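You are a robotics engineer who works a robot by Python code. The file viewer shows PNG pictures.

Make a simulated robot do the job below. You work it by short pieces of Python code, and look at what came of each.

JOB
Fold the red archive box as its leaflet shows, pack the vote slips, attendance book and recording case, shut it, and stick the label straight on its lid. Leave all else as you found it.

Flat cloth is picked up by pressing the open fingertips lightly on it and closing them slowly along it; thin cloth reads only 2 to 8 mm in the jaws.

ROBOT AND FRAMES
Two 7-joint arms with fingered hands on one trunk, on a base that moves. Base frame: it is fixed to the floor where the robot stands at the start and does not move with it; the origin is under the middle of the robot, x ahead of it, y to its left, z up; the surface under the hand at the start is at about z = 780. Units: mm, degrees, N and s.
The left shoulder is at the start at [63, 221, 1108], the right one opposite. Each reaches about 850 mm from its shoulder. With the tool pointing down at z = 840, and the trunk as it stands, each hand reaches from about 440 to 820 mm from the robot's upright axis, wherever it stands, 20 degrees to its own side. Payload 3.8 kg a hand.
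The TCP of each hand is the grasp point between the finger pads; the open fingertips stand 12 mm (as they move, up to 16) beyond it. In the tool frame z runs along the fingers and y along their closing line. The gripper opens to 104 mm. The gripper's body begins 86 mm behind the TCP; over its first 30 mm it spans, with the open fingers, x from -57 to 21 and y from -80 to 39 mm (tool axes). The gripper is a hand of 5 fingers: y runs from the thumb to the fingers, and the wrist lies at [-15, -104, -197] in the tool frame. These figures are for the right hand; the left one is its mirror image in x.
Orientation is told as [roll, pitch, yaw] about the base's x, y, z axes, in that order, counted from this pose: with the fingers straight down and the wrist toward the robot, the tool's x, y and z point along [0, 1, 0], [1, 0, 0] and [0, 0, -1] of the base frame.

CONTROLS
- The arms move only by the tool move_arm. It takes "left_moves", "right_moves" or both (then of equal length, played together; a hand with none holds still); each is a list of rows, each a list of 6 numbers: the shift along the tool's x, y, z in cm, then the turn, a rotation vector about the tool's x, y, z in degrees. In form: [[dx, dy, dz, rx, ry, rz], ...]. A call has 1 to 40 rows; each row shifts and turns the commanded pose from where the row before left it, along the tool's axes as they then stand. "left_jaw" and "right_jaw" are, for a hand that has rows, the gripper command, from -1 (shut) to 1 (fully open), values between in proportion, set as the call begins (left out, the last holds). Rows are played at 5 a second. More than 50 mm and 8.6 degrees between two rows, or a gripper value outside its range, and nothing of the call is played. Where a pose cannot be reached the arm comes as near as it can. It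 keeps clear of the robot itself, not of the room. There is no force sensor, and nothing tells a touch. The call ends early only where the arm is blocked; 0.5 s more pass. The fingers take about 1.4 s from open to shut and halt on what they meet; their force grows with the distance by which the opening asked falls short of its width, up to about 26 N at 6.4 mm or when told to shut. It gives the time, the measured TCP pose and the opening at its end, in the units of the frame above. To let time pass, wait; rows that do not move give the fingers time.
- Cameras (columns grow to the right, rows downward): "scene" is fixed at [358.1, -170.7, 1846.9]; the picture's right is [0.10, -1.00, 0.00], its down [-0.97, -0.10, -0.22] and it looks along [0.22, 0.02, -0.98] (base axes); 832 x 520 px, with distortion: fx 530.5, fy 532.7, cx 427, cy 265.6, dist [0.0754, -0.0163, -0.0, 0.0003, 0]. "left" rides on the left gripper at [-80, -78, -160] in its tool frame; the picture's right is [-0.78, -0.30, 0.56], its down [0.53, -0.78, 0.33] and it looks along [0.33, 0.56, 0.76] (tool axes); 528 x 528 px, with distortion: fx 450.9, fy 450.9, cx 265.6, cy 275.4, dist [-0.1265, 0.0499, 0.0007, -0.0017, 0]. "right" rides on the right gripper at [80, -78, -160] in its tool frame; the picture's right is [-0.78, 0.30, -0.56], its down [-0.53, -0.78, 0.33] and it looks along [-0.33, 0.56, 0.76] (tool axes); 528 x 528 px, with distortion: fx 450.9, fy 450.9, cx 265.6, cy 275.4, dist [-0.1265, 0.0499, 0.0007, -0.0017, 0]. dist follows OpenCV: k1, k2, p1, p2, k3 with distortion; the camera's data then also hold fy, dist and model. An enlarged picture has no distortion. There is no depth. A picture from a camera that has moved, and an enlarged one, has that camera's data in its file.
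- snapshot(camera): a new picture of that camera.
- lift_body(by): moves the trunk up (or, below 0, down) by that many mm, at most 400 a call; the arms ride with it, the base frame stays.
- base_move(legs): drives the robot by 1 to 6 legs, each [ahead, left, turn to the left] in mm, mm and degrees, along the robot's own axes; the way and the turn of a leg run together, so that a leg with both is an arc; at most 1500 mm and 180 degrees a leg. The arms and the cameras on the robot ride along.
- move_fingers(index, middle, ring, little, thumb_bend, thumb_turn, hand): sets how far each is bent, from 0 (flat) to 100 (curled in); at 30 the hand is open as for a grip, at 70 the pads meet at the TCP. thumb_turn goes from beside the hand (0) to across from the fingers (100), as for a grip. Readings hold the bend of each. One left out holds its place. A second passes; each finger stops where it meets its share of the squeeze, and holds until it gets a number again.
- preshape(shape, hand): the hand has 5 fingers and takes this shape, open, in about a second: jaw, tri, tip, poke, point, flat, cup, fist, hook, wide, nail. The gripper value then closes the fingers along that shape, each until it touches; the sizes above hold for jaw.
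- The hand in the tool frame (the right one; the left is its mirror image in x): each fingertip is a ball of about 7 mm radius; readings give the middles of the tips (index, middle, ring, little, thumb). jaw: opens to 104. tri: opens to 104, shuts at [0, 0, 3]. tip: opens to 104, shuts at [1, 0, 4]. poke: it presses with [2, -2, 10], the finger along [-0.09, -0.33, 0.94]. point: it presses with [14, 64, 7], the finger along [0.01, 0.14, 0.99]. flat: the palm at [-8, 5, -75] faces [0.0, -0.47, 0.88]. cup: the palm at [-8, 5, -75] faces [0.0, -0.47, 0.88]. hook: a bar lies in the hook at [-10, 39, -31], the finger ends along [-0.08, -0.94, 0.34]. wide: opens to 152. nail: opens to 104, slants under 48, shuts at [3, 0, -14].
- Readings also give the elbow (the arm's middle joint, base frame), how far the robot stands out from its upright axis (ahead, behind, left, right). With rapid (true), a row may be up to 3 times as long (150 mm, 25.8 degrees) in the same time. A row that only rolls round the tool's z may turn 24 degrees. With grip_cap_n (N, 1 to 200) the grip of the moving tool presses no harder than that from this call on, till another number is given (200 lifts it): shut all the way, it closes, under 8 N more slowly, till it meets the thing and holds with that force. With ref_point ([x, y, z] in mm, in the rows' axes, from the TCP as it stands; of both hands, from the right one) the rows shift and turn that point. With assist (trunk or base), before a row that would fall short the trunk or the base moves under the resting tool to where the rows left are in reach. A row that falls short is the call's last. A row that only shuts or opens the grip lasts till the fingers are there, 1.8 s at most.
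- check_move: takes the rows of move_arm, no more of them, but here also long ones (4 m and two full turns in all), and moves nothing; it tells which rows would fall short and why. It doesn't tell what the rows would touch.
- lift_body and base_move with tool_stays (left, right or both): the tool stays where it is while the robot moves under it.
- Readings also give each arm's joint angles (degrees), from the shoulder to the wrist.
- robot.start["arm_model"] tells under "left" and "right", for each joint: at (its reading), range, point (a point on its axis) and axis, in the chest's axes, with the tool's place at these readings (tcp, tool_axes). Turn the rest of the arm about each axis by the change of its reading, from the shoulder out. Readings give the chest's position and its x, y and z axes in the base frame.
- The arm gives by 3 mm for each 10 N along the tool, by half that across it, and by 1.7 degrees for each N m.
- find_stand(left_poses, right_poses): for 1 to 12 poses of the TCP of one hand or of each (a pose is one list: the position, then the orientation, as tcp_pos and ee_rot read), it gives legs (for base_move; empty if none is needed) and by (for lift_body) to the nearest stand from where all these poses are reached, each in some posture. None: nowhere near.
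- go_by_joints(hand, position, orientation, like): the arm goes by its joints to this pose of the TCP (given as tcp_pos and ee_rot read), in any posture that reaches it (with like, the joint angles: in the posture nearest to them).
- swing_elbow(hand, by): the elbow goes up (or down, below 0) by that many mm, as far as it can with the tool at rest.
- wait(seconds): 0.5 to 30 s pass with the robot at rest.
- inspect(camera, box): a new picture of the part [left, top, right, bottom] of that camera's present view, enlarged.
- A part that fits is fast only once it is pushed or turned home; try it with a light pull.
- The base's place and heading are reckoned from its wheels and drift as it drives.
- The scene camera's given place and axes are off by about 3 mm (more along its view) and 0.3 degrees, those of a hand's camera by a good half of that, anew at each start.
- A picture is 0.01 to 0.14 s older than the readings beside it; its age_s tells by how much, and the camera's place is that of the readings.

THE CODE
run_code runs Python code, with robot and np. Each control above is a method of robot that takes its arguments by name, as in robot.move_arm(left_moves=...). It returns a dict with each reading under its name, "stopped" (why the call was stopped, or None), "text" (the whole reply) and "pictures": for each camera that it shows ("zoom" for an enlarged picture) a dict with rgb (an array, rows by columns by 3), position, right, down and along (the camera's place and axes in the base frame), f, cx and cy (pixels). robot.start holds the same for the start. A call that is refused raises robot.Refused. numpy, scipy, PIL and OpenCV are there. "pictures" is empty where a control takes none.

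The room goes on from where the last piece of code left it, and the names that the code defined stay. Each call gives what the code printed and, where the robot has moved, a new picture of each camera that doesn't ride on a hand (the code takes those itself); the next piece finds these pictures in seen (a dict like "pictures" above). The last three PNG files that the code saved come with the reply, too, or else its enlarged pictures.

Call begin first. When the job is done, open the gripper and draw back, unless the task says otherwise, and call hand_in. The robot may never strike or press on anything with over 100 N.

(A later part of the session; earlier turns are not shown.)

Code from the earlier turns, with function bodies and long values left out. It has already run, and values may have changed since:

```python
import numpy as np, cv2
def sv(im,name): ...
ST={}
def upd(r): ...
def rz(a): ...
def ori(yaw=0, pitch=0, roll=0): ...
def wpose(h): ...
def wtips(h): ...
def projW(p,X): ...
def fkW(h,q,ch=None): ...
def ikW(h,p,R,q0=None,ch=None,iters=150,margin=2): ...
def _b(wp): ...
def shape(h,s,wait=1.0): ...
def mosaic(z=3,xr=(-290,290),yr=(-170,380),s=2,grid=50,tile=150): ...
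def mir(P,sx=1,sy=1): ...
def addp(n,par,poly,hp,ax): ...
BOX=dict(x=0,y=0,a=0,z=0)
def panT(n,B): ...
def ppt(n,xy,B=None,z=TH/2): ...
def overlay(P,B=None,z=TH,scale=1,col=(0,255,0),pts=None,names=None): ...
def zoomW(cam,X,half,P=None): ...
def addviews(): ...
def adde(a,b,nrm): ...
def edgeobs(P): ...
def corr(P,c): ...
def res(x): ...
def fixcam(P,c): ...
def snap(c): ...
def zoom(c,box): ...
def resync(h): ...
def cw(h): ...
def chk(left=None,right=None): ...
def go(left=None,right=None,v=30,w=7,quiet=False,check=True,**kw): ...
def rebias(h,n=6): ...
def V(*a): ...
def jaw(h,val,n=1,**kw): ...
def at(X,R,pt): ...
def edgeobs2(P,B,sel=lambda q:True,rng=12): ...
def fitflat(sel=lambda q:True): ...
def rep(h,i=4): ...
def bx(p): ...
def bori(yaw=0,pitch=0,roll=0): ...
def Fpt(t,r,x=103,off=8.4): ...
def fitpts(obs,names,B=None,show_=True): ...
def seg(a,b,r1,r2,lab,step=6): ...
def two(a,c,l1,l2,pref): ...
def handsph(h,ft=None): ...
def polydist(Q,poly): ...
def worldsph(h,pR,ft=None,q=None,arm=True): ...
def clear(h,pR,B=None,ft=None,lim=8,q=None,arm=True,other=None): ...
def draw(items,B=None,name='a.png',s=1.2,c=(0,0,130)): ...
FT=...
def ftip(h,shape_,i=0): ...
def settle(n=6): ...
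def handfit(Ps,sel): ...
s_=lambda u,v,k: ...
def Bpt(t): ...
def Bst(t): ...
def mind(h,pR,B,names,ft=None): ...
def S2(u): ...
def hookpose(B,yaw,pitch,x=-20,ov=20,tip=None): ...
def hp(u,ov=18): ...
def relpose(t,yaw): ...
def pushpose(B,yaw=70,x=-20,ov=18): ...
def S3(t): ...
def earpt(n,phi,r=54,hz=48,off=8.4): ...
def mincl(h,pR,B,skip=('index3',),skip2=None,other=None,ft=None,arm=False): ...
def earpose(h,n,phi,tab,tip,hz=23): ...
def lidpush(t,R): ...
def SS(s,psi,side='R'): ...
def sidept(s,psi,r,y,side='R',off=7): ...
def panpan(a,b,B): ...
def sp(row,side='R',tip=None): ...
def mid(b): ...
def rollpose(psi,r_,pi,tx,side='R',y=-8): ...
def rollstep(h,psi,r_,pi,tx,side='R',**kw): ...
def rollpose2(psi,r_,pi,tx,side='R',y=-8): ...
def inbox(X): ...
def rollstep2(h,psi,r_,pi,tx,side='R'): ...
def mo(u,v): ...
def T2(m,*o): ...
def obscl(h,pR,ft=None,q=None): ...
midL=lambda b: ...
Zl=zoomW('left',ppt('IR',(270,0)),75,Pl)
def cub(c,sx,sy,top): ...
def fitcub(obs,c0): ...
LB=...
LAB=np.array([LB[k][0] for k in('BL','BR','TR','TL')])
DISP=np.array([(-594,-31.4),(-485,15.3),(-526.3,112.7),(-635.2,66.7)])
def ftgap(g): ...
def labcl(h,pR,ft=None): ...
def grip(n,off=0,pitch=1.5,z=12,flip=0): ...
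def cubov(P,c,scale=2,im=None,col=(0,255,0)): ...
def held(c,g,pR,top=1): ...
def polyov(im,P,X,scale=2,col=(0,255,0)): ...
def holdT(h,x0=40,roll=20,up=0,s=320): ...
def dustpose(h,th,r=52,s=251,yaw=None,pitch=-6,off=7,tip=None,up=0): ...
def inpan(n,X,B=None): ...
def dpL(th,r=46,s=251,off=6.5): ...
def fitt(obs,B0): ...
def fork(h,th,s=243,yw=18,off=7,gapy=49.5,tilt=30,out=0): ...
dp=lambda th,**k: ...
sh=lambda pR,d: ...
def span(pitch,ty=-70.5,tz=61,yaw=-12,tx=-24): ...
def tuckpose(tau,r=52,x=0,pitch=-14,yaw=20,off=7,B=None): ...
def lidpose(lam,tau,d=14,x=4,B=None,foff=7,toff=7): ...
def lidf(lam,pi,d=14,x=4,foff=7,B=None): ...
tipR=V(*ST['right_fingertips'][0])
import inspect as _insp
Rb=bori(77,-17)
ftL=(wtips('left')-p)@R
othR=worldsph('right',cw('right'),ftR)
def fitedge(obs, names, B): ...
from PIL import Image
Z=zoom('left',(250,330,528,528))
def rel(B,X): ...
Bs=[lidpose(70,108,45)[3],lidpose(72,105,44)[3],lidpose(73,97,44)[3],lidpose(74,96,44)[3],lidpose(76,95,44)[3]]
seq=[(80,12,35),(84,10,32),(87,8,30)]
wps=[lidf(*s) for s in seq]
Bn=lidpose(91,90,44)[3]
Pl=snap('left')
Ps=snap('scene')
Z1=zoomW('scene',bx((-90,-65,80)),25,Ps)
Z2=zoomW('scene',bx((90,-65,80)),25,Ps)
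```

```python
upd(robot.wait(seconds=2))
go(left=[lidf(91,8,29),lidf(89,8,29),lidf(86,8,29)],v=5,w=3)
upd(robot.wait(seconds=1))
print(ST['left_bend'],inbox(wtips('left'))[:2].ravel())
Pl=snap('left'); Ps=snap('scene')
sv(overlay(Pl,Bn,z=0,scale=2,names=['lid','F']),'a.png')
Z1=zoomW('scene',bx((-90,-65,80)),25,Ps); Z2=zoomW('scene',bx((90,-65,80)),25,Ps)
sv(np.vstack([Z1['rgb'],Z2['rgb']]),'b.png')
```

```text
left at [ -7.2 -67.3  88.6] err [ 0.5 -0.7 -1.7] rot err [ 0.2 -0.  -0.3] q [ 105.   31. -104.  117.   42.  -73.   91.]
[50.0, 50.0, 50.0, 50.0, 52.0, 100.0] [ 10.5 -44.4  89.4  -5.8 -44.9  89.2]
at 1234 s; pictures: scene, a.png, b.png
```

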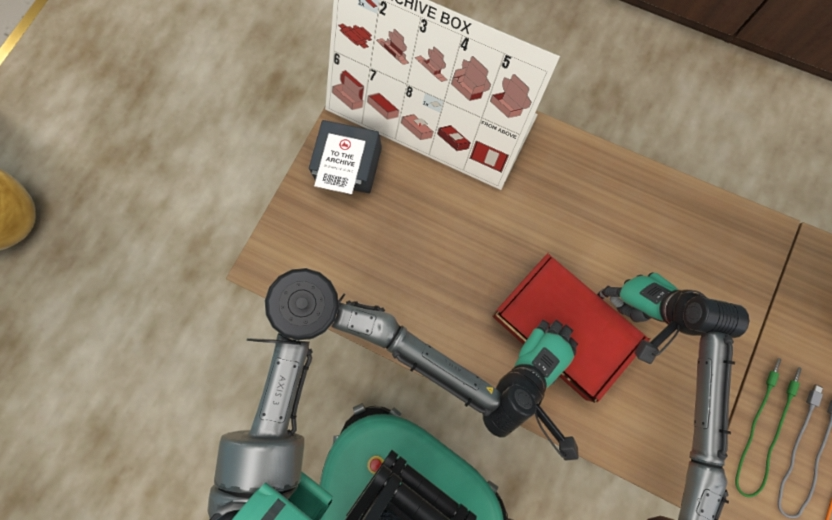

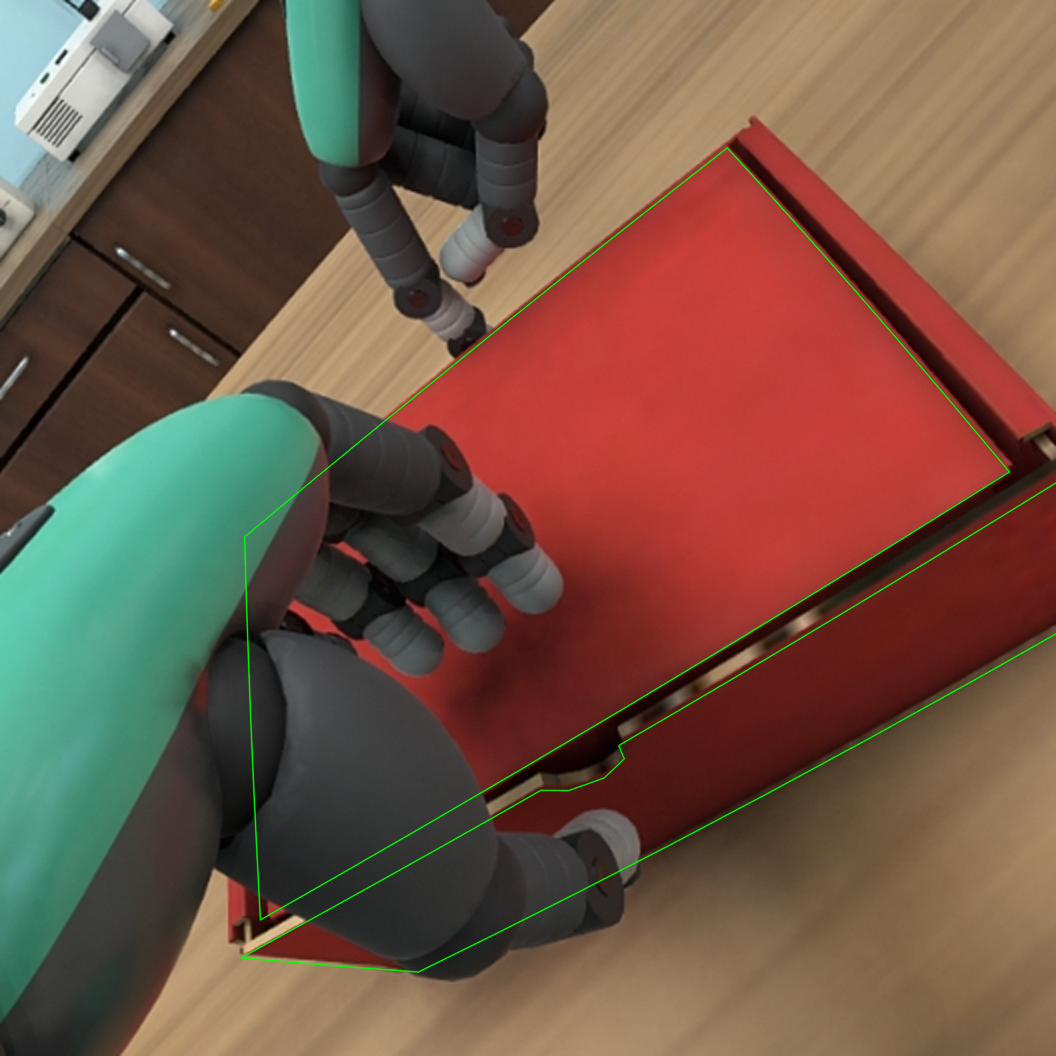

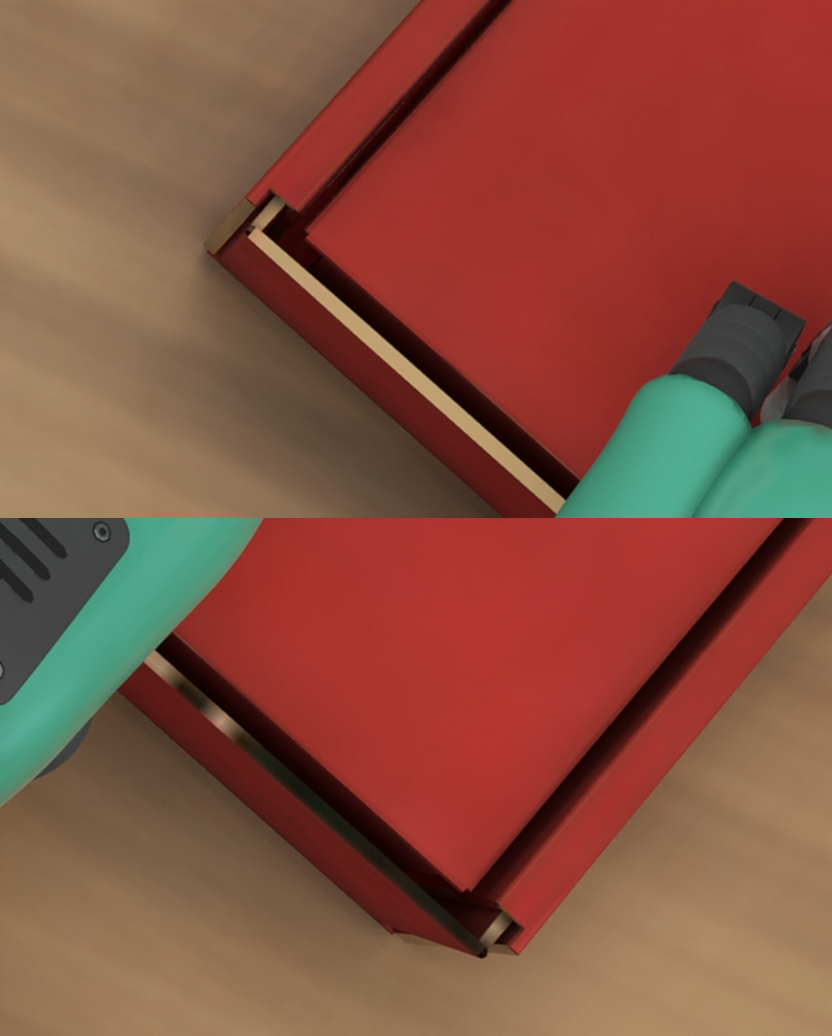

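```python
BOX['lid']=89.5; BOX['T']=90
p,R=wpose('left'); ftL=(wtips('left')-p)@R; tT2=ftL[4]
R35=bori(0,33)
wps=[at(bx((8,-108,75)),bori(0,22),tT2),at(bx((9,-100,56)),R35,tT2),at(bx((9,-90,56)),R35,tT2)]
for w_ in wps: print(clear('left',w_,BOX,ftL,lim=12,other=othR))
go(left=wps,v=12,w=4)
for y in (-86,-83,-81):
    go(left=[at(bx((9,y,56)),R35,tT2)],v=5)
    print(y,ST['left_bend'],inbox(wtips('left'))[4],inbox(wtips('right')[0]))
Ps=snap('scene')
Z1=zoomW('scene',bx((-90,-65,80)),25,Ps); Z2=zoomW('scene',bx((90,-65,80)),25,Ps)
sv(np.vstack([Z1['rgb'],Z2['rgb']]),'b.png')
```

```text
q[103, 31, -110, 123, 20, -78, 102]
lid/middle3:6 lid/index3:7 lid/ring3:10  q[99, 29, -115, 123, 2, -83, 110]
F/thumb3:2 lid/middle3:6 lid/index3:7 T/thumb3:8 lid/ring3:10  q[98, 29, -115, 121, 3, -82, 109]
left at [  0.2 -54.4  73.7] err [1.3 0.6 0.6] rot err [ 0.3  0.  -0.4] q [  99.   29. -115.  122.    2.  -82.  109.]
left at [ -0.2 -51.3  73.6] err [ 0.3 -0.2  0.5] rot err [ 0.2  0.1 -0.3] q [  99.   28. -115.  121.    3.  -81.  110.]
-86 [50.0, 50.0, 50.0, 50.0, 51.0, 100.0] [  9.7 -86.5  55.2] [ 8.2 82.  57.7]
left at [  0.9 -49.9  72.5] err [ 1.1 -1.7 -0.6] rot err [ 0.2  0.1 -0.4] q [  99.   28. -115.  120.    3.  -81.  110.]
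-83 [50.0, 50.0, 50.0, 50.0, 50.0, 100.0] [ 10.6 -86.1  53.4] [ 8.8 83.8 57.5]
left at [  1.  -48.7  71.5] err [ 0.9 -2.5 -1.6] rot err [ 0.2 -0.  -0.5] q [  99.   28. -115.  120.    3.  -80.  109.]
-81 [50.0, 50.0, 50.0, 50.0, 50.0, 100.0] [ 10.5 -84.9  52.4] [ 9.  84.  57.4]
at 1237 s; pictures: scene, b.png
```

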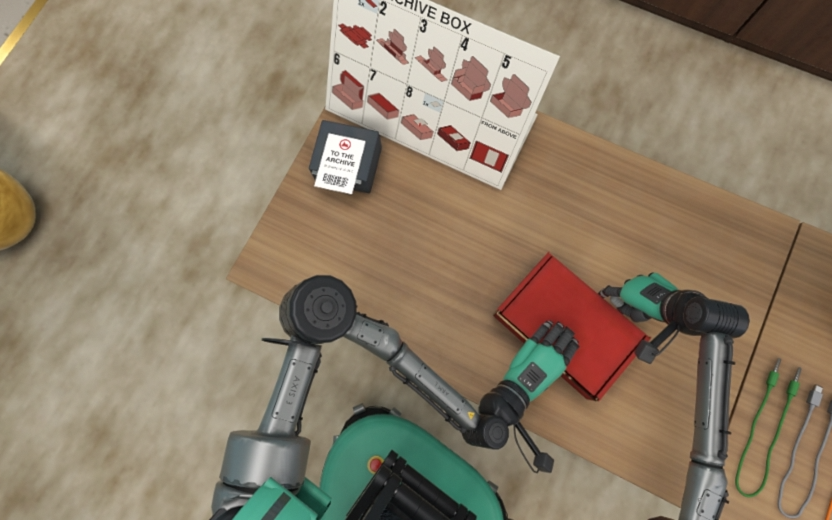

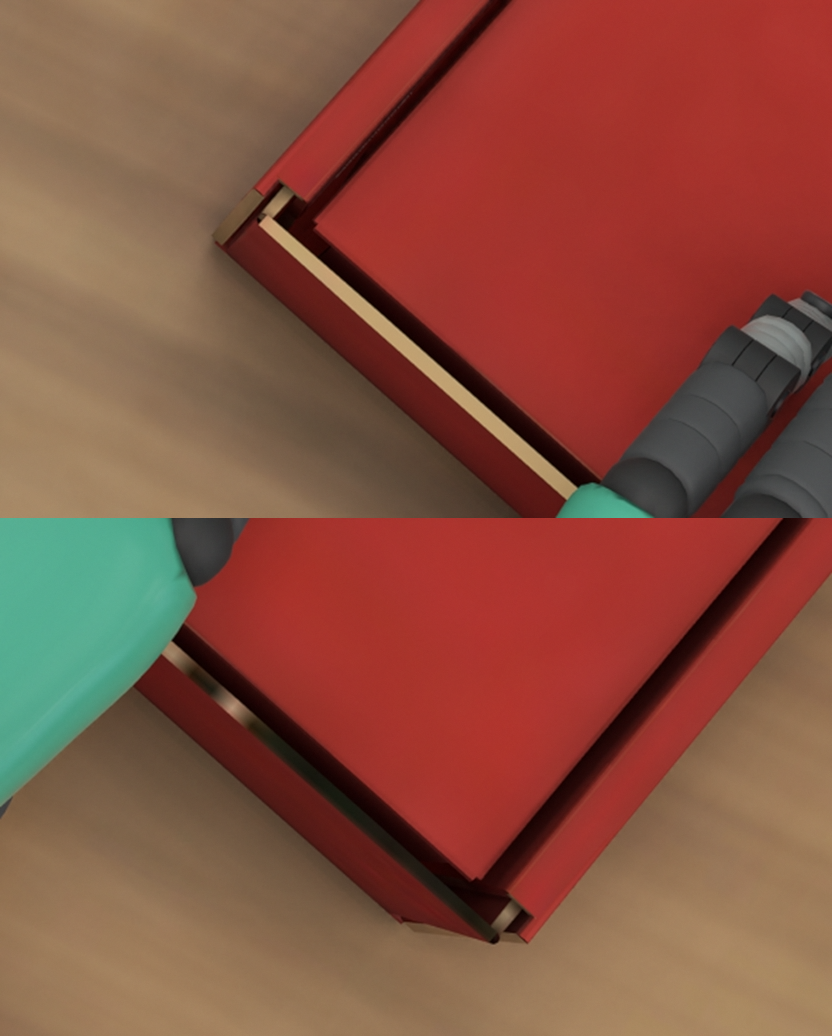

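```python
for y in (-78.5,-76):
    go(left=[at(bx((9,y,57)),R35,tT2)],v=5)
    print(y,ST['left_bend'],inbox(wtips('left'))[4],inbox(wtips('right')[0]))
upd(robot.wait(seconds=1.5))
Za=zoomW('scene',bx((-95,-65,80)),20,Ps)
go(left=[at(bx((9,-86,57)),R35,tT2),at(bx((9,-100,60)),R35,tT2)],v=6)
upd(robot.wait(seconds=1))
Zb=zoomW('scene',bx((-95,-65,80)),20,Ps)
sv(np.vstack([Za['rgb'],Zb['rgb']]),'b.png')
```

```text
left at [  1.9 -44.8  72.1] err [ 1.5 -1.1 -2. ] rot err [ 0.  -0.  -0.5] q [  99.   28. -115.  120.    3.  -80.  109.]
-78.5 [50.0, 50.0, 50.0, 50.0, 50.0, 100.0] [ 10.5 -80.9  51.5] [ 8.6 85.8 57.4]
left at [  2.3 -43.4  72.3] err [ 1.6 -2.2 -1.8] rot err [ 0.1 -0.  -0.5] q [  99.   28. -115.  119.    3.  -80.  109.]
-76 [50.0, 50.0, 50.0, 50.0, 50.0, 100.0] [ 10.8 -79.4  51.7] [ 8.7 86.  57.6]
left at [ -0.3 -66.9  75. ] err [ 2.  -1.9 -2.1] rot err [ 0.3 -0.  -0.4] q [ 100.   29. -116.  124.    3.  -83.  110.]
at 1242 s; pictures: scene, b.png
```

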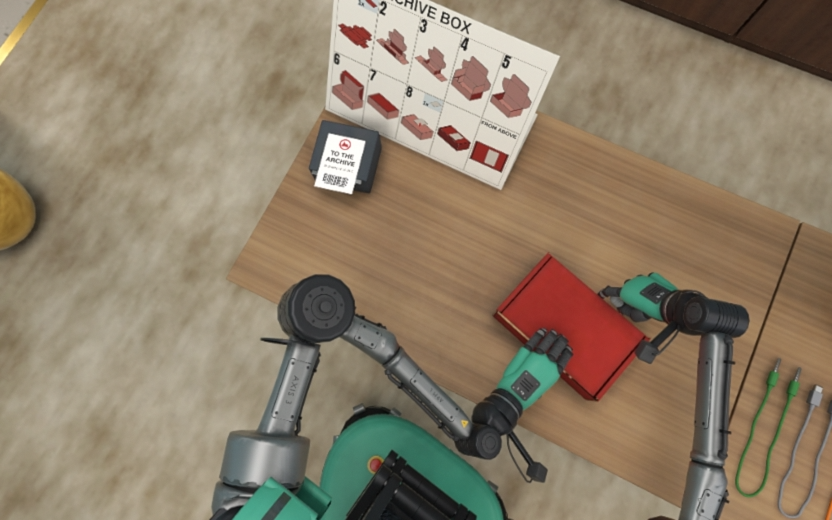

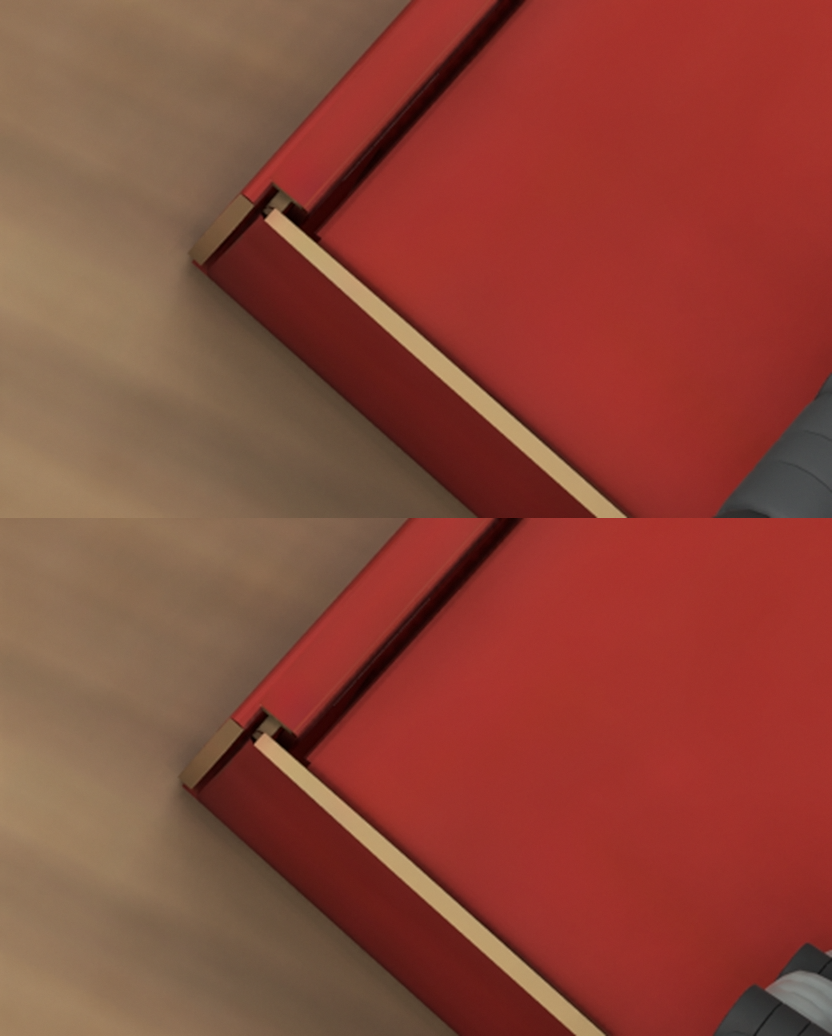

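```python
BOX['F']=90
go(right=[at(bx((10,100,58)),Rb,tipR),at(bx((60,106,100)),Rb,tipR),at(bx((200,90,160)),Rb,tipR),(V(270,-40,200),ori(60,-10))],v=25,w=6)
go(left=[at(bx((0,-125,110)),bori(0,25),tT2),(V(-200,-150,200),ori(0,10))],v=30)
Ps=snap('scene')
Z=zoomW('scene',bx((0,0,60)),75,Ps); sv(Z['rgb'],'a.png'); Zbox=Z
Z=zoom('scene',(400,90,540,190)); sv(Z['rgb'],'b.png')
Zl=zoom('scene',(460,130,515,180)); sv(Zl['rgb'],'c.png')
```

```text
right at [268.5 -42.2 201.2] err [-1.5 -2.2  1.2] rot err [-0.1 -0.2  0. ] q [ 91.  62. -64.  92. 100. -85. -30.]
Traceback (most recent call last):
  File "code197", line 3, in <module>
    go(left=[at(bx((0,-125,110)),bori(0,25),tT2),(V(-200,-150,200),ori(0,10))],v=30)
    ~~^^^^^^^^^^^^^^^^^^^^^^^^^^^^^^^^^^^^^^^^^^^^^^^^^^^^^^^^^^^^^^^^^^^^^^^^^^^^^^
  File "code17", line 36, in go
    if 'every row' not in t: raise RuntimeError('not run: '+t)
                             ^^^^^^^^^^^^^^^^^^^^^^^^^^^^^^^^^
RuntimeError: not run: left hand would fall short: row 5, 6, 7 (row 5: joint 4 at its end (1 is at the shoulder); short by 6.0 mm and 0.0 degrees; the last pose is in reach with the trunk moved by 100.0 mm; with assist the robot looks for a place from which the rows are in reach)
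at 1246 s; pictures: scene
```

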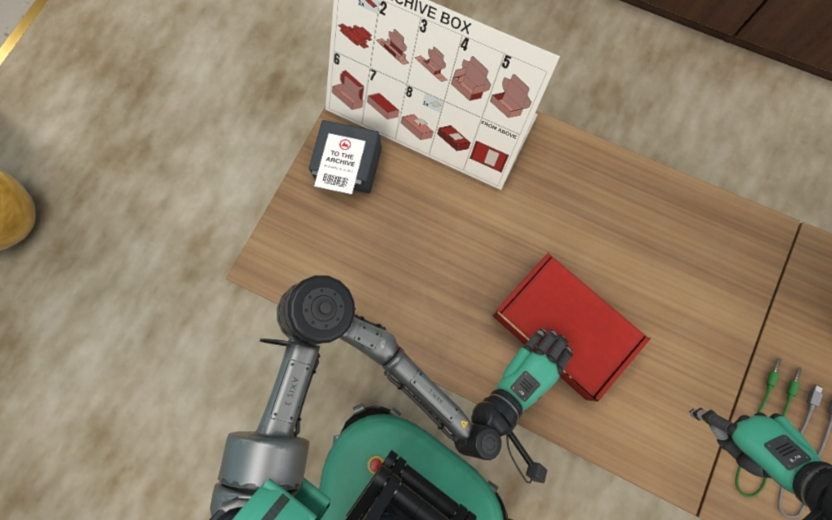

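```python
go(left=[at(bx((0,-120,120)),bori(0,22),tT2),(V(-270,-80,200),ori(0,5))],v=30)
Ps=snap('scene')
Z=zoomW('scene',bx((0,0,60)),75,Ps); sv(Z['rgb'],'a.png'); Zbox=Z
Z=zoom('scene',(400,90,540,190)); sv(Z['rgb'],'b.png'); Zl2=Z
Zl=zoom('scene',(460,130,515,180)); sv(Zl['rgb'],'c.png')
```

```text
left at [-268.8  -82.   200. ] err [ 1.2 -2.   0. ] rot err [ 0.3 -0.  -0.4] q [ 122.   80. -101.  130.   67.  -69.   54.]
at 1249 s; pictures: scene, a.png, b.png, c.png
```

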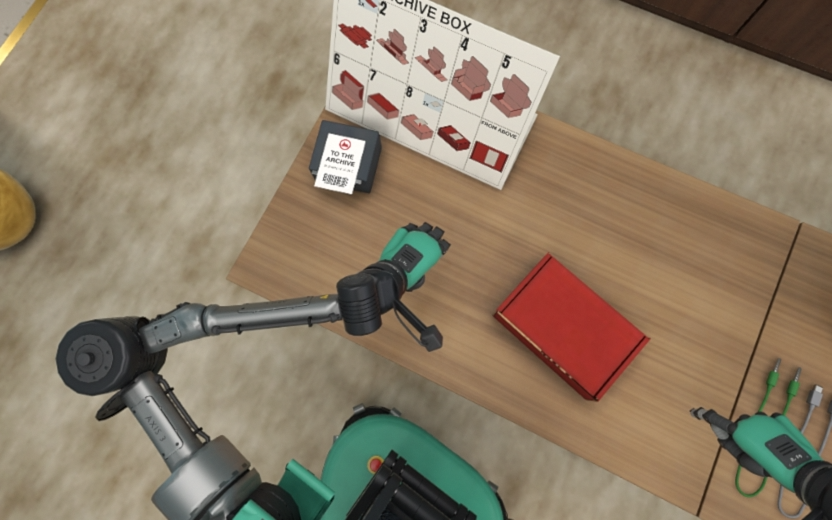

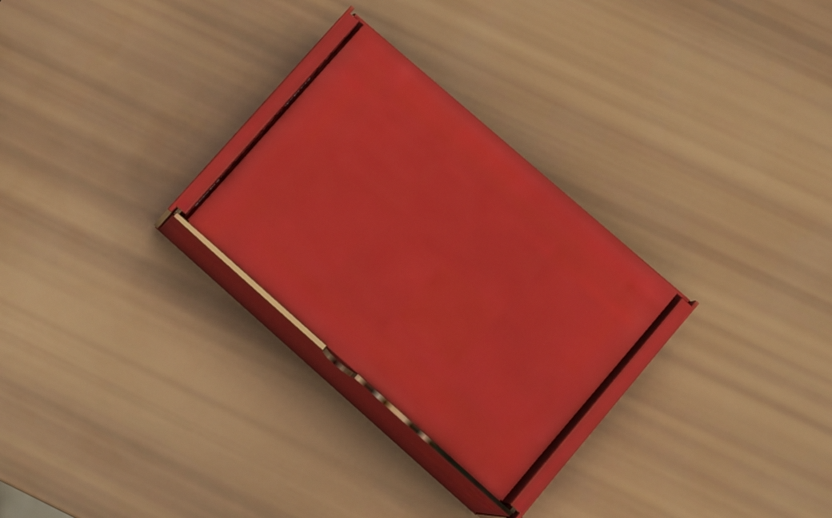

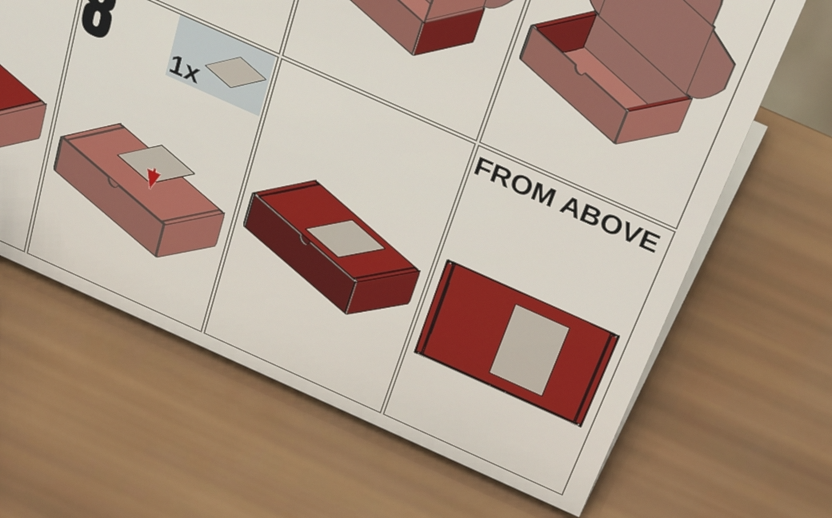

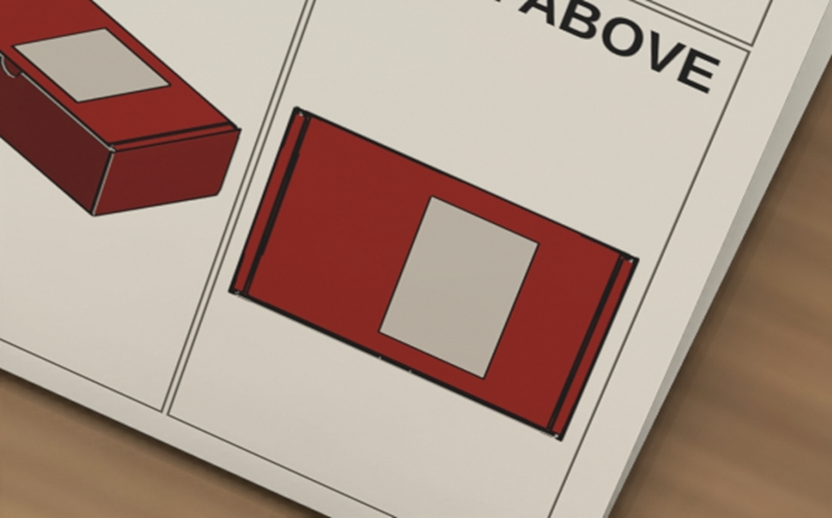

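```python
import cv2
Hh=cv2.getPerspectiveTransform(np.float32([(296.5,107.5),(637.5,260),(561,439.5),(229.5,292)]),np.float32([(-120.7,77),(120.7,77),(120.7,-77),(-120.7,-77)]))
L=cv2.perspectiveTransform(np.float32([[(431,196),(539,244),(484,379),(379,331),(380,357),(410,371)]]),Hh)[0]
print(L,L[:4].mean(0))
obs=[(Zbox,(351,7),'SL',(-192.8,77),0),(Zbox,(698,303),'SR',(192.8,77),0),(Zbox,(167,210),'SL',(-192.8,-77),0),(Zbox,(517,514),'SR',(192.8,-77),0)]
o=fitpts(obs,['x','y','a'])
sv(overlay(Zbox,{**BOX,**o},z=0,names=['lid','F','PL','PR']),'a.png')
Zd=zoomW('scene',LAB.mean(0),45); sv(Zd['rgb'],'b.png')
print(LB if 'LB' in globals() else None, LAB, DISP)
```

```text
[[-19.   57.1]
 [ 57.7  57.3]
 [ 57.8 -57.6]
 [-18.7 -56.7]
 [-11.8 -75.5]
 [ 10.2 -76. ]] [19.4  0. ]
{'x': -3.2, 'y': 13.1, 'a': -6.9} res mm [-0.7 -1.6  0.1 -1.2  0.1 -0.9  0.4  3.4]
{'BL': (array([-561.2,  -54.3,   73.2]), [0.08, 0.08]), 'BR': (array([-491.3,  -25.1,   74.4]), [1.31, 0.31, 1.55]), 'TL': (array([-606.4,   49.3,   75. ]), [1.54, 0.64, 1.53]), 'TR': (array([-536.7,   80.9,   74.7]), [0.78, 0.78])} [[-561.2  -54.3   73.2]
 [-491.3  -25.1   74.4]
 [-536.7   80.9   74.7]
 [-606.4   49.3   75. ]] [[-594.   -31.4]
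 [-485.    15.3]
 [-526.3  112.7]
 [-635.2   66.7]]
at 1249 s; pictures: a.png, b.png
```

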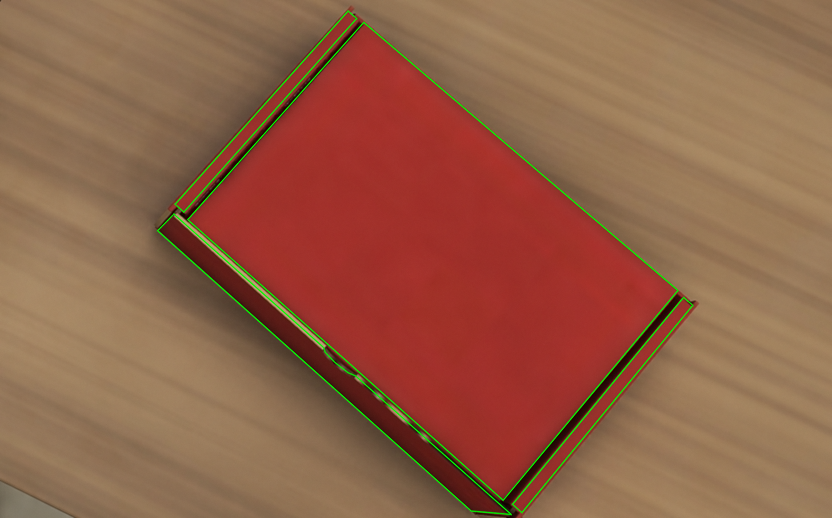

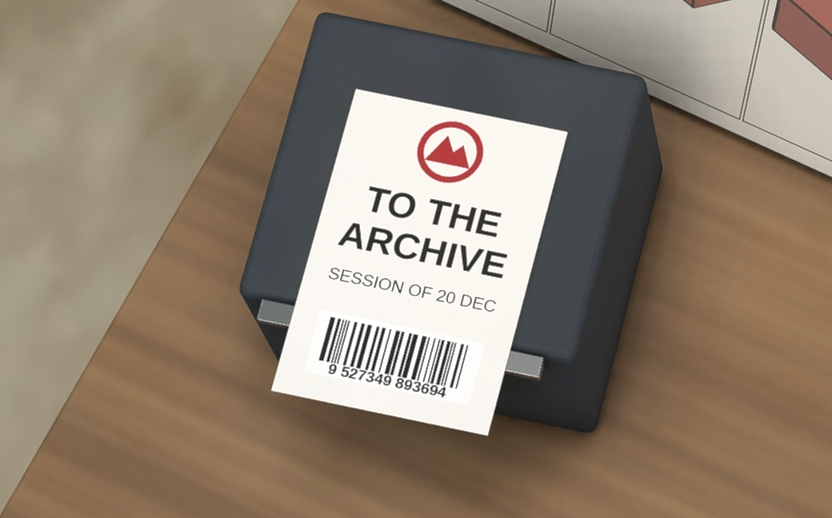

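```python
BOX.update(x=-3.2,y=12.6,a=-7.0)
am=robot.start['arm_model']['left']
print({k:(v if k!='joints' else None) for k,v in am.items()} if isinstance(am,dict) else type(am))
js=am['joints'] if isinstance(am,dict) and 'joints' in am else None
if js: print([j['range'] for j in js])
print(ikW('left',*cw('left')))
print(FT.keys()); print({k:v for k,v in FT.items()})
print(ST['trunk travel left (down, up)'],ST['robot x, y, heading'],ST['stands out'])
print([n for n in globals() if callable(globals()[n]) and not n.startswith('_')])
```

```text
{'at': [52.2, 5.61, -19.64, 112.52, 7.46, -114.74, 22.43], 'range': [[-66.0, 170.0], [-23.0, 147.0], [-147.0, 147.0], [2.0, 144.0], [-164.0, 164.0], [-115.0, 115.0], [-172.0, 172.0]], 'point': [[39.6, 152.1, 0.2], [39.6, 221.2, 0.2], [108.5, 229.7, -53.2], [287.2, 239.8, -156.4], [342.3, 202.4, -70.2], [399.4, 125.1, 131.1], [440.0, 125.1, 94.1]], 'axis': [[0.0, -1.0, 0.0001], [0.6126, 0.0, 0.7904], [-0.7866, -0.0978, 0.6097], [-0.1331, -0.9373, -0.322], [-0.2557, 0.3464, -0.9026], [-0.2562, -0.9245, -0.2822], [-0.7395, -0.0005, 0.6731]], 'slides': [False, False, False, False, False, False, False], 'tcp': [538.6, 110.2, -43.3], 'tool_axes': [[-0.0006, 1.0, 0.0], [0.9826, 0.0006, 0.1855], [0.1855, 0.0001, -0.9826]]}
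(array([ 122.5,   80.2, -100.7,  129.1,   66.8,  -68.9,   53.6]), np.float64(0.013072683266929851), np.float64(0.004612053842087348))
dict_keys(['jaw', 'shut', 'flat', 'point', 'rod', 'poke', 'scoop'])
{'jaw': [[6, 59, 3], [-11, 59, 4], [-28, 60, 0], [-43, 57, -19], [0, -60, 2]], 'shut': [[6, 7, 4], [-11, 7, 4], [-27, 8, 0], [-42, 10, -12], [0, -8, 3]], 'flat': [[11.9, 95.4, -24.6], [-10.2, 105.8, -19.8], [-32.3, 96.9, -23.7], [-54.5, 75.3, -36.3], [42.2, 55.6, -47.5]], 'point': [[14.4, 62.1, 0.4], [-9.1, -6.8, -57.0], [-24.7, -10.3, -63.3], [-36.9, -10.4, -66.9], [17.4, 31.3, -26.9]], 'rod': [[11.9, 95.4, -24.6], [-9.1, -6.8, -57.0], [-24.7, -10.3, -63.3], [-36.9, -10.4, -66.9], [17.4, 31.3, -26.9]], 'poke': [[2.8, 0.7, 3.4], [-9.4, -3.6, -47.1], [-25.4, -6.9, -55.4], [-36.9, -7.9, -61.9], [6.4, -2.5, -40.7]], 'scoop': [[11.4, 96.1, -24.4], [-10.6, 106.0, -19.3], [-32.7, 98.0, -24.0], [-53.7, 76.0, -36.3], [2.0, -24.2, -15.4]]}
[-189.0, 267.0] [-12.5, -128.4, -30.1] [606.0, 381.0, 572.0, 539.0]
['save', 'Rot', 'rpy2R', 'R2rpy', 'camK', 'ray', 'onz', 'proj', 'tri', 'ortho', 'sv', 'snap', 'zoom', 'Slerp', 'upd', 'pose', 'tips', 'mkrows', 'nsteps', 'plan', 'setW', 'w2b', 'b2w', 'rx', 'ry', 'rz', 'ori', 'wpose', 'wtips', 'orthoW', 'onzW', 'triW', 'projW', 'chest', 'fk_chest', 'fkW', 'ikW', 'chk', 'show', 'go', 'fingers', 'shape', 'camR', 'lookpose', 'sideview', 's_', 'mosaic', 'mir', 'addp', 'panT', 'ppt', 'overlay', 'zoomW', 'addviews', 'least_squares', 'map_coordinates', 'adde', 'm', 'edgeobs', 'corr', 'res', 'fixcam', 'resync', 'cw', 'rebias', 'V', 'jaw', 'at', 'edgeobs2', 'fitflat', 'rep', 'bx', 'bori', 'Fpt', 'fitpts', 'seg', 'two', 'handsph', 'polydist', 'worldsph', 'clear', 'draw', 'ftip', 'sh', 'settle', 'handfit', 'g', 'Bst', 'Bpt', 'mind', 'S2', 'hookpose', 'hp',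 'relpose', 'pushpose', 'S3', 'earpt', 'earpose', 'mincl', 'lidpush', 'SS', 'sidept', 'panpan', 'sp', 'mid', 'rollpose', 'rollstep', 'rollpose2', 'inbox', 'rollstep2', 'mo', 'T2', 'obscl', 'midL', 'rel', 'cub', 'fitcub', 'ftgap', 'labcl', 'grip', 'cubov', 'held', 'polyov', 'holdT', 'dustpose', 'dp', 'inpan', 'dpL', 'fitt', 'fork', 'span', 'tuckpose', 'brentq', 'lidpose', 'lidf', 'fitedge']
at 1249 s; pictures: none, as the robot has not moved
```

```python
def RU(yaw,tilt=0,roll=0): return ori(yaw,90-tilt)@rz(180+roll)
lc=(LAB[0]+LAB[1])/2; u=(LAB[2]+LAB[3]-LAB[0]-LAB[1]); u[2]=0; u/=np.linalg.norm(u); print(lc,u,np.degrees(np.arctan2(u[1],u[0])))
rng=np.random.default_rng(0)
lo,hi=np.array(am['range']).T
def sols(h,p,R,n=25):
    S=[]
    for i in range(n):
        q0=np.array([rng.uniform(20,130),rng.uniform(10,90),rng.uniform(-110,-10),rng.uniform(70,130),rng.uniform(-160,160),rng.uniform(-100,100),rng.uniform(-170,170)])
        q,e1,e2=ikW(h,p,R,q0)
        if e1<1 and e2<1: S.append(np.round(q))
    return S
for nm,pR in [('pickU',(lc+u*8,RU(23.3,0))),('placeU',(bx((19,-48,105)),RU(BOX['a'],16))),('pickD',(lc+u*8,ori(23.3,65))),('placeD',(bx((19,-48,110)),ori(BOX['a'],70)))]:
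    S=sols('left',*pR); print(nm,len(S))
    for q in S[:10]: print('   ',q)
```

```text
[-526.3  -39.7   73.8] [-0.4  0.9  0. ] 113.38630101807144
pickU 19
    [  -3.   45.   17.  112.   22.  -56. -147.]
    [ 104.   92. -118.  112. -160.   41.   83.]
    [  56.   92.  -71.  112. -160.   40.   85.]
    [-63.  87.  49. 112.  21. -41. -98.]
    [ 65.  92. -80. 112.  20. -40. -95.]
    [ 69.  92. -84. 112.  20. -41. -95.]
    [-21. 122. -13. 112.   5. -34. -47.]
    [  90.   92. -105.  112. -160.   41.   84.]
    [  46.   92.  -62.  112. -160.   40.   86.]
    [ 132.   94. -145.  112.   21.  -42.  -99.]
placeU 19
    [ 21. -21. -31. 112. 154.  95.  13.]
    [  75.   23.  -77.  112. -147.   91.   74.]
    [  65.   20.  -68.  112. -155.   96.   66.]
    [  71.   22.  -73.  112.   30.  -93. -109.]
    [  73.   22.  -75.  112. -149.   92.   72.]
    [  94.   24.  -94.  112. -136.   82.   86.]
    [  71.   22.  -73.  112.   30.  -93. -110.]
    [ 96.  24. -96. 112.  45. -81. -93.]
    [ 145.   -5. -141.  112.   71.  -36.  -63.]
    [  87.   24.  -88.  112. -140.   85.   82.]
pickD 21
    [ 12.  84. -43. 102. -60. -65. 143.]
    [ -7.  30.  19. 102.  83.  17. -52.]
    [ -5.  24.  22. 102.  73.  11. -47.]
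    [ 108.   82. -145.  102.  -53.  -73.  149.]
    [  -2.   17.   27.  102. -141.   -5.  161.]
    [ 58.  85. -91. 102. 123.  68. -35.]
    [  1.  13.  29. 102. -13.   4.  30.]
    [ -2.  17.  26. 102.  42.   5. -22.]
    [ 50.  85. -83. 102. -57. -68. 145.]
    [ 28.  85. -60. 102. 122.  66. -36.]
placeD 18
    [ -6. -17. -24. 110.  26.  12. -50.]
    [ 52.  30. -85. 110. 115.  75. -81.]
    [ -8. -21. -22. 110.   1.  11. -28.]
    [ -8. -20. -23. 110.   9.  11. -36.]
    [ -8. -21. -22. 110.   1.  11. -28.]
    [ 31.  24. -63. 110. 103.  58. -87.]
    [ 50.  30. -83. 110. 114.  73. -81.]
    [ 60.  30. -93. 110. -61. -80. 102.]
    [ -6. -16. -25. 110.  30.  12. -54.]
    [ 25.  21. -57. 110.  99.  53. -88.]
at 1249 s; pictures: none, as the robot has not moved
```

```python
shape('left','tri'); print(ST['left_shape'],ST['left_fingertips'],ST['left_bend'],ST['left_finger_gap'])
for v in (-0.4,-1):
    jaw('left',v,8); print(v,ST['left_shape'],ST['left_fingertips'],ST['left_bend'],ST['left_finger_gap'])
Pl=snap('left'); sv(Pl['rgb'],'a.png')
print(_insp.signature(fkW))
q0=np.array(ST['left_joint angles'],float)
pT=(V(-400,-120,210),RU(15,20))
q1,e1,e2=ikW('left',*pT,np.array([100,85,-100,120,25,-45,-95.])); print(q1,e1,e2)
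for t in np.linspace(0,1,9):
    q=q0+(q1-q0)*t; r=fkW('left',q); print(np.round(q),r[0],r[1][:,2],r[1][:,1])
```

```text
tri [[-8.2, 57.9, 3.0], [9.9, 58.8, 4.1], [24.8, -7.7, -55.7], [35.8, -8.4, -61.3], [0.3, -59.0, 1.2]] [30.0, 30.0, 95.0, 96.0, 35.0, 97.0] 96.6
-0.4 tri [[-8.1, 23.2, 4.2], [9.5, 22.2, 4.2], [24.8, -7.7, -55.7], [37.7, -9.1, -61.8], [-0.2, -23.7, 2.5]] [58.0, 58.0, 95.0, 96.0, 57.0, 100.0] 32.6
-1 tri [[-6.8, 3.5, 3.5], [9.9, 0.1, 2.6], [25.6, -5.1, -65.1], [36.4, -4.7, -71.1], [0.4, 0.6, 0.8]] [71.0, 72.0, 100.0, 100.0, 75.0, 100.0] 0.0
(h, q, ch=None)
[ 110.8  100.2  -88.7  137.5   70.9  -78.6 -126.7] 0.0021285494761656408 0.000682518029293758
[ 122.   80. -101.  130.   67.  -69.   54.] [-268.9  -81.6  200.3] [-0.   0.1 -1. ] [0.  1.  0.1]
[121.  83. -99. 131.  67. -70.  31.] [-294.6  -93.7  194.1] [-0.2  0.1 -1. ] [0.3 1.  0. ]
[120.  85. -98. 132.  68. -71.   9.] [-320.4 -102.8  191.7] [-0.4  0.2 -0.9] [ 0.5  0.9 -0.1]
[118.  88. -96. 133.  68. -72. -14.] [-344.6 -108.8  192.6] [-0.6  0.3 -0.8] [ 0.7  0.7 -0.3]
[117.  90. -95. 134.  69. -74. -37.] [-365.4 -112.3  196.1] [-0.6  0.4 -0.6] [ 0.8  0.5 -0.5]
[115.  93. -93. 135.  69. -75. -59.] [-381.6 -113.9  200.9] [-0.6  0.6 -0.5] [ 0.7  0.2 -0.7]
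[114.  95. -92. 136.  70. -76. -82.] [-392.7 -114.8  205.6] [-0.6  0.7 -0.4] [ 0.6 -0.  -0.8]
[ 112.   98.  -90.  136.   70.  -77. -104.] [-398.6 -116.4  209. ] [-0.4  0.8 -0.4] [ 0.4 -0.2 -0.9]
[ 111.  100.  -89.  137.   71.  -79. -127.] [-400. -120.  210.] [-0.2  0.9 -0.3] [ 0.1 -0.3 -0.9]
at 1258 s; pictures: scene, a.png
```

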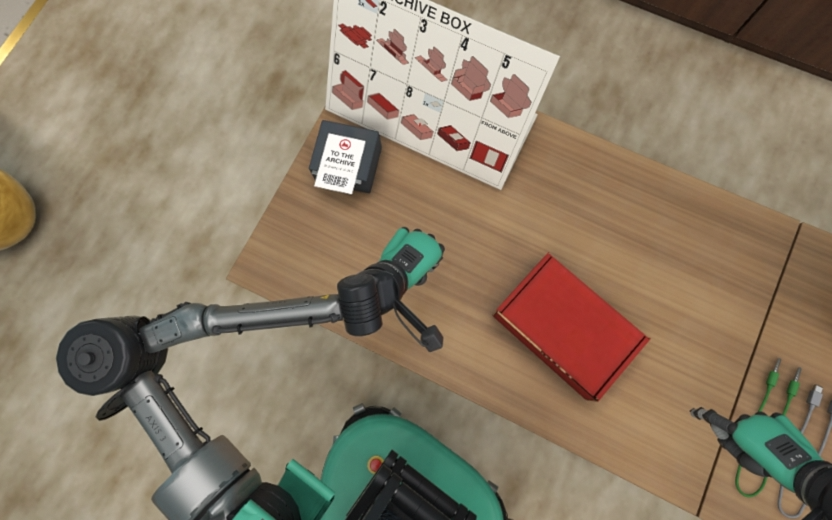

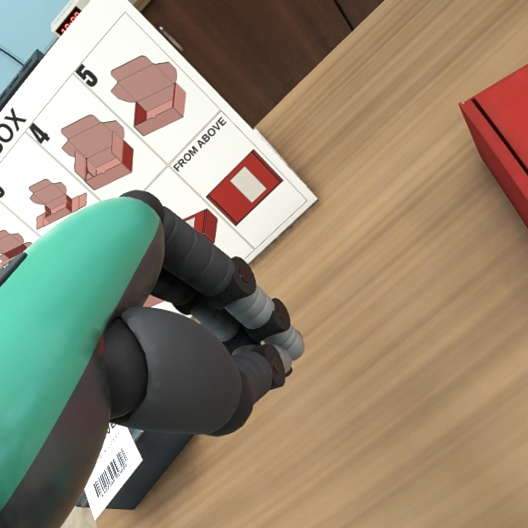

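```python
jaw('left',-0.3,6)
p,R=wpose('left'); ftL=(wtips('left')-p)@R; print(ftL)
wps=[]
for t in np.linspace(0,1,9)[1:]:
    r=fkW('left',q0+(q1-q0)*t); wps.append((r[0],r[1]))
wps[-1]=pT
for w_ in wps:
    X,r,lab,_=worldsph('left',w_,ftL,arm=False); i=(X[:,2]-r).argmin()
    print(w_[0],'cam',w_[0]+w_[1]@V(-80,-78,-160),'low',round(X[i,2]-r[i]),lab[i],labcl('left',w_,ftL))
print(chk(left=wps))
```

```text
[[ -9.   24.6   3.9]
 [  7.8  25.6   3.8]
 [ 24.9  -6.9 -56. ]
 [ 36.6  -8.  -62.6]
 [  0.1 -26.7   3.4]]
[-294.6  -93.7  194.1] cam [-205.6 -205.5  327. ] low 182 index3 {'label': (226, 'middle3'), 'disp': (232, 'middle3'), 'leaf': (210, 'middle1')}
[-320.4 -102.8  191.7] cam [-233.3 -234.9  305.8] low 175 index3 {'label': (210, 'middle3'), 'disp': (219, 'middle3'), 'leaf': (224, 'middle1')}
[-344.6 -108.8  192.6] cam [-269.9 -259.4  291.7] low 171 index3 {'label': (196, 'thumb3'), 'disp': (208, 'middle3'), 'leaf': (239, 'middle1')}
[-365.4 -112.3  196.1] cam [-311.9 -276.8  286.3] low 170 index3 {'label': (186, 'middle3'), 'disp': (200, 'middle3'), 'leaf': (247, 'middle3')}
[-381.6 -113.9  200.9] cam [-354.7 -285.5  289.8] low 171 index3 {'label': (176, 'index3'), 'disp': (195, 'middle3'), 'leaf': (252, 'middle3')}
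[-392.7 -114.8  205.6] cam [-393.8 -284.9  301.2] low 172 middle1 {'label': (170, 'index3'), 'disp': (191, 'index3'), 'leaf': (257, 'thumb3')}
[-398.6 -116.4  209. ] cam [-425.  -275.8  318.3] low 167 middle1 {'label': (166, 'index3'), 'disp': (190, 'index3'), 'leaf': (253, 'thumb3')}
[-400. -120.  210.] cam [-445.3 -260.2  338. ] low 164 middle1 {'label': (166, 'index3'), 'disp': (190, 'index3'), 'leaf': (254, 'thumb3')}
every row is in reach
at 1260 s; pictures: scene
```

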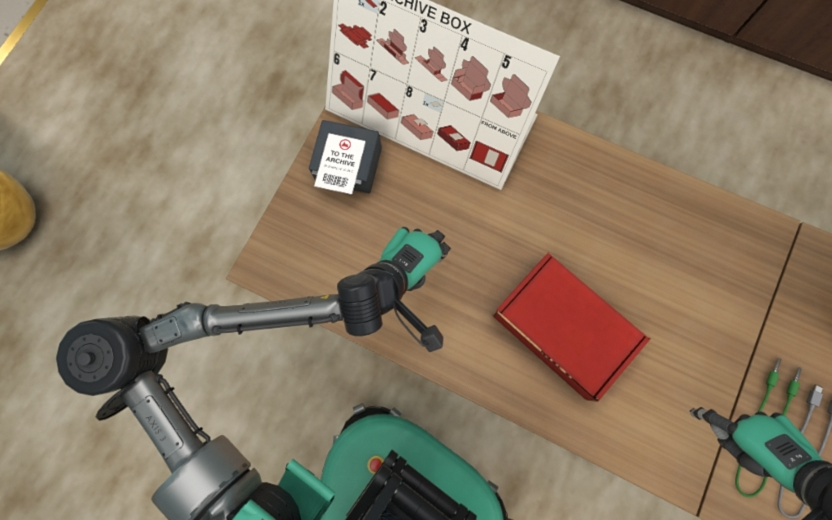

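```python
go(left=wps,v=30,w=8)
Pl0=snap('left')
Rp=RU(23.4,0)
w2=[(lc-u*75+V(0,0,60),RU(23.4,8)),(lc-u*60+V(0,0,5),Rp)]
for w_ in w2:
    X,r,lab,_=worldsph('left',w_,ftL,arm=True); i=(X[:,2]-r).argmin()
    print('low',round(X[i,2]-r[i]),lab[i],labcl('left',w_,ftL))
print(chk(left=w2))
sv(Pl0['rgb'],'a.png')
```

```text
left at [-399.9 -119.8  207.2] err [ 0.1  0.2 -2.8] rot err [-0.   0.  -0.1] q [ 115.  100.  -92.  138.   71.  -79. -127.]
low 78 middle1 {'label': (75, 'middle3'), 'disp': (108, 'middle3'), 'leaf': (232, 'thumb3')}
low 18 middle1 {'label': (53, 'index3'), 'disp': (83, 'index3'), 'leaf': (219, 'middle3')}
every row is in reach
at 1265 s; pictures: scene, a.png
```

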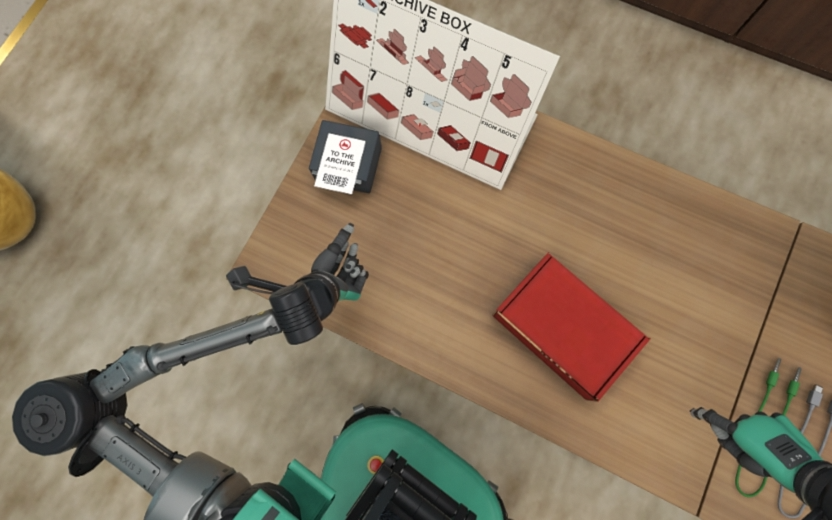

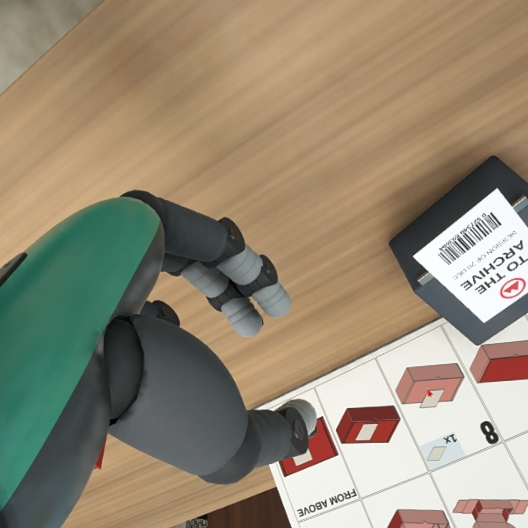

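```python
jaw('left',-0.45,5)
p,R=wpose('left'); ftL=(wtips('left')-p)@R; print(ftL)
go(left=[w2[0]],v=25,w=6)
Pa=snap('left'); Za=zoomW('left',LAB.mean(0),35,Pa)
go(left=[(lc-u*60+V(0,0,8),Rp)],v=20,w=6)
Pb=snap('left'); Zb=zoomW('left',LAB.mean(0),35,Pb)
def ov(P,X,scale=2):
    im=np.array(Image.fromarray(P['rgb']).resize((P['rgb'].shape[1]*scale,P['rgb'].shape[0]*scale),Image.BICUBIC))
    for x in np.atleast_2d(X):
        uu=(projW(P,x)[0]+.5)*scale-.5
        cv2.drawMarker(im,(int(round(uu[0])),int(round(uu[1]))),(0,255,0),cv2.MARKER_CROSS,9,1)
    return im
sv(ov(Pb,LAB),'a.png'); sv(ov(Za,LAB),'b.png'); sv(ov(Zb,LAB),'c.png')
```

```text
[[ -7.4  20.9   3.8]
 [  8.9  21.2   3.5]
 [ 24.9  -6.6 -55. ]
 [ 36.6  -8.  -62.6]
 [  0.2 -22.1   2.4]]
left at [-495.8 -107.3  132.6] err [ 0.7  1.2 -1.2] rot err [ 0.1 -0.1 -0.3] q [ 107.  109. -107.  132.   42.  -55. -118.]
left at [-502.4  -92.2   80.1] err [ 0.   2.6 -1.7] rot err [ 0.2  0.  -0.1] q [ 103.  104. -117.  127.   16.  -46.  -98.]
at 1269 s; pictures: scene, a.png, b.png, c.png
```

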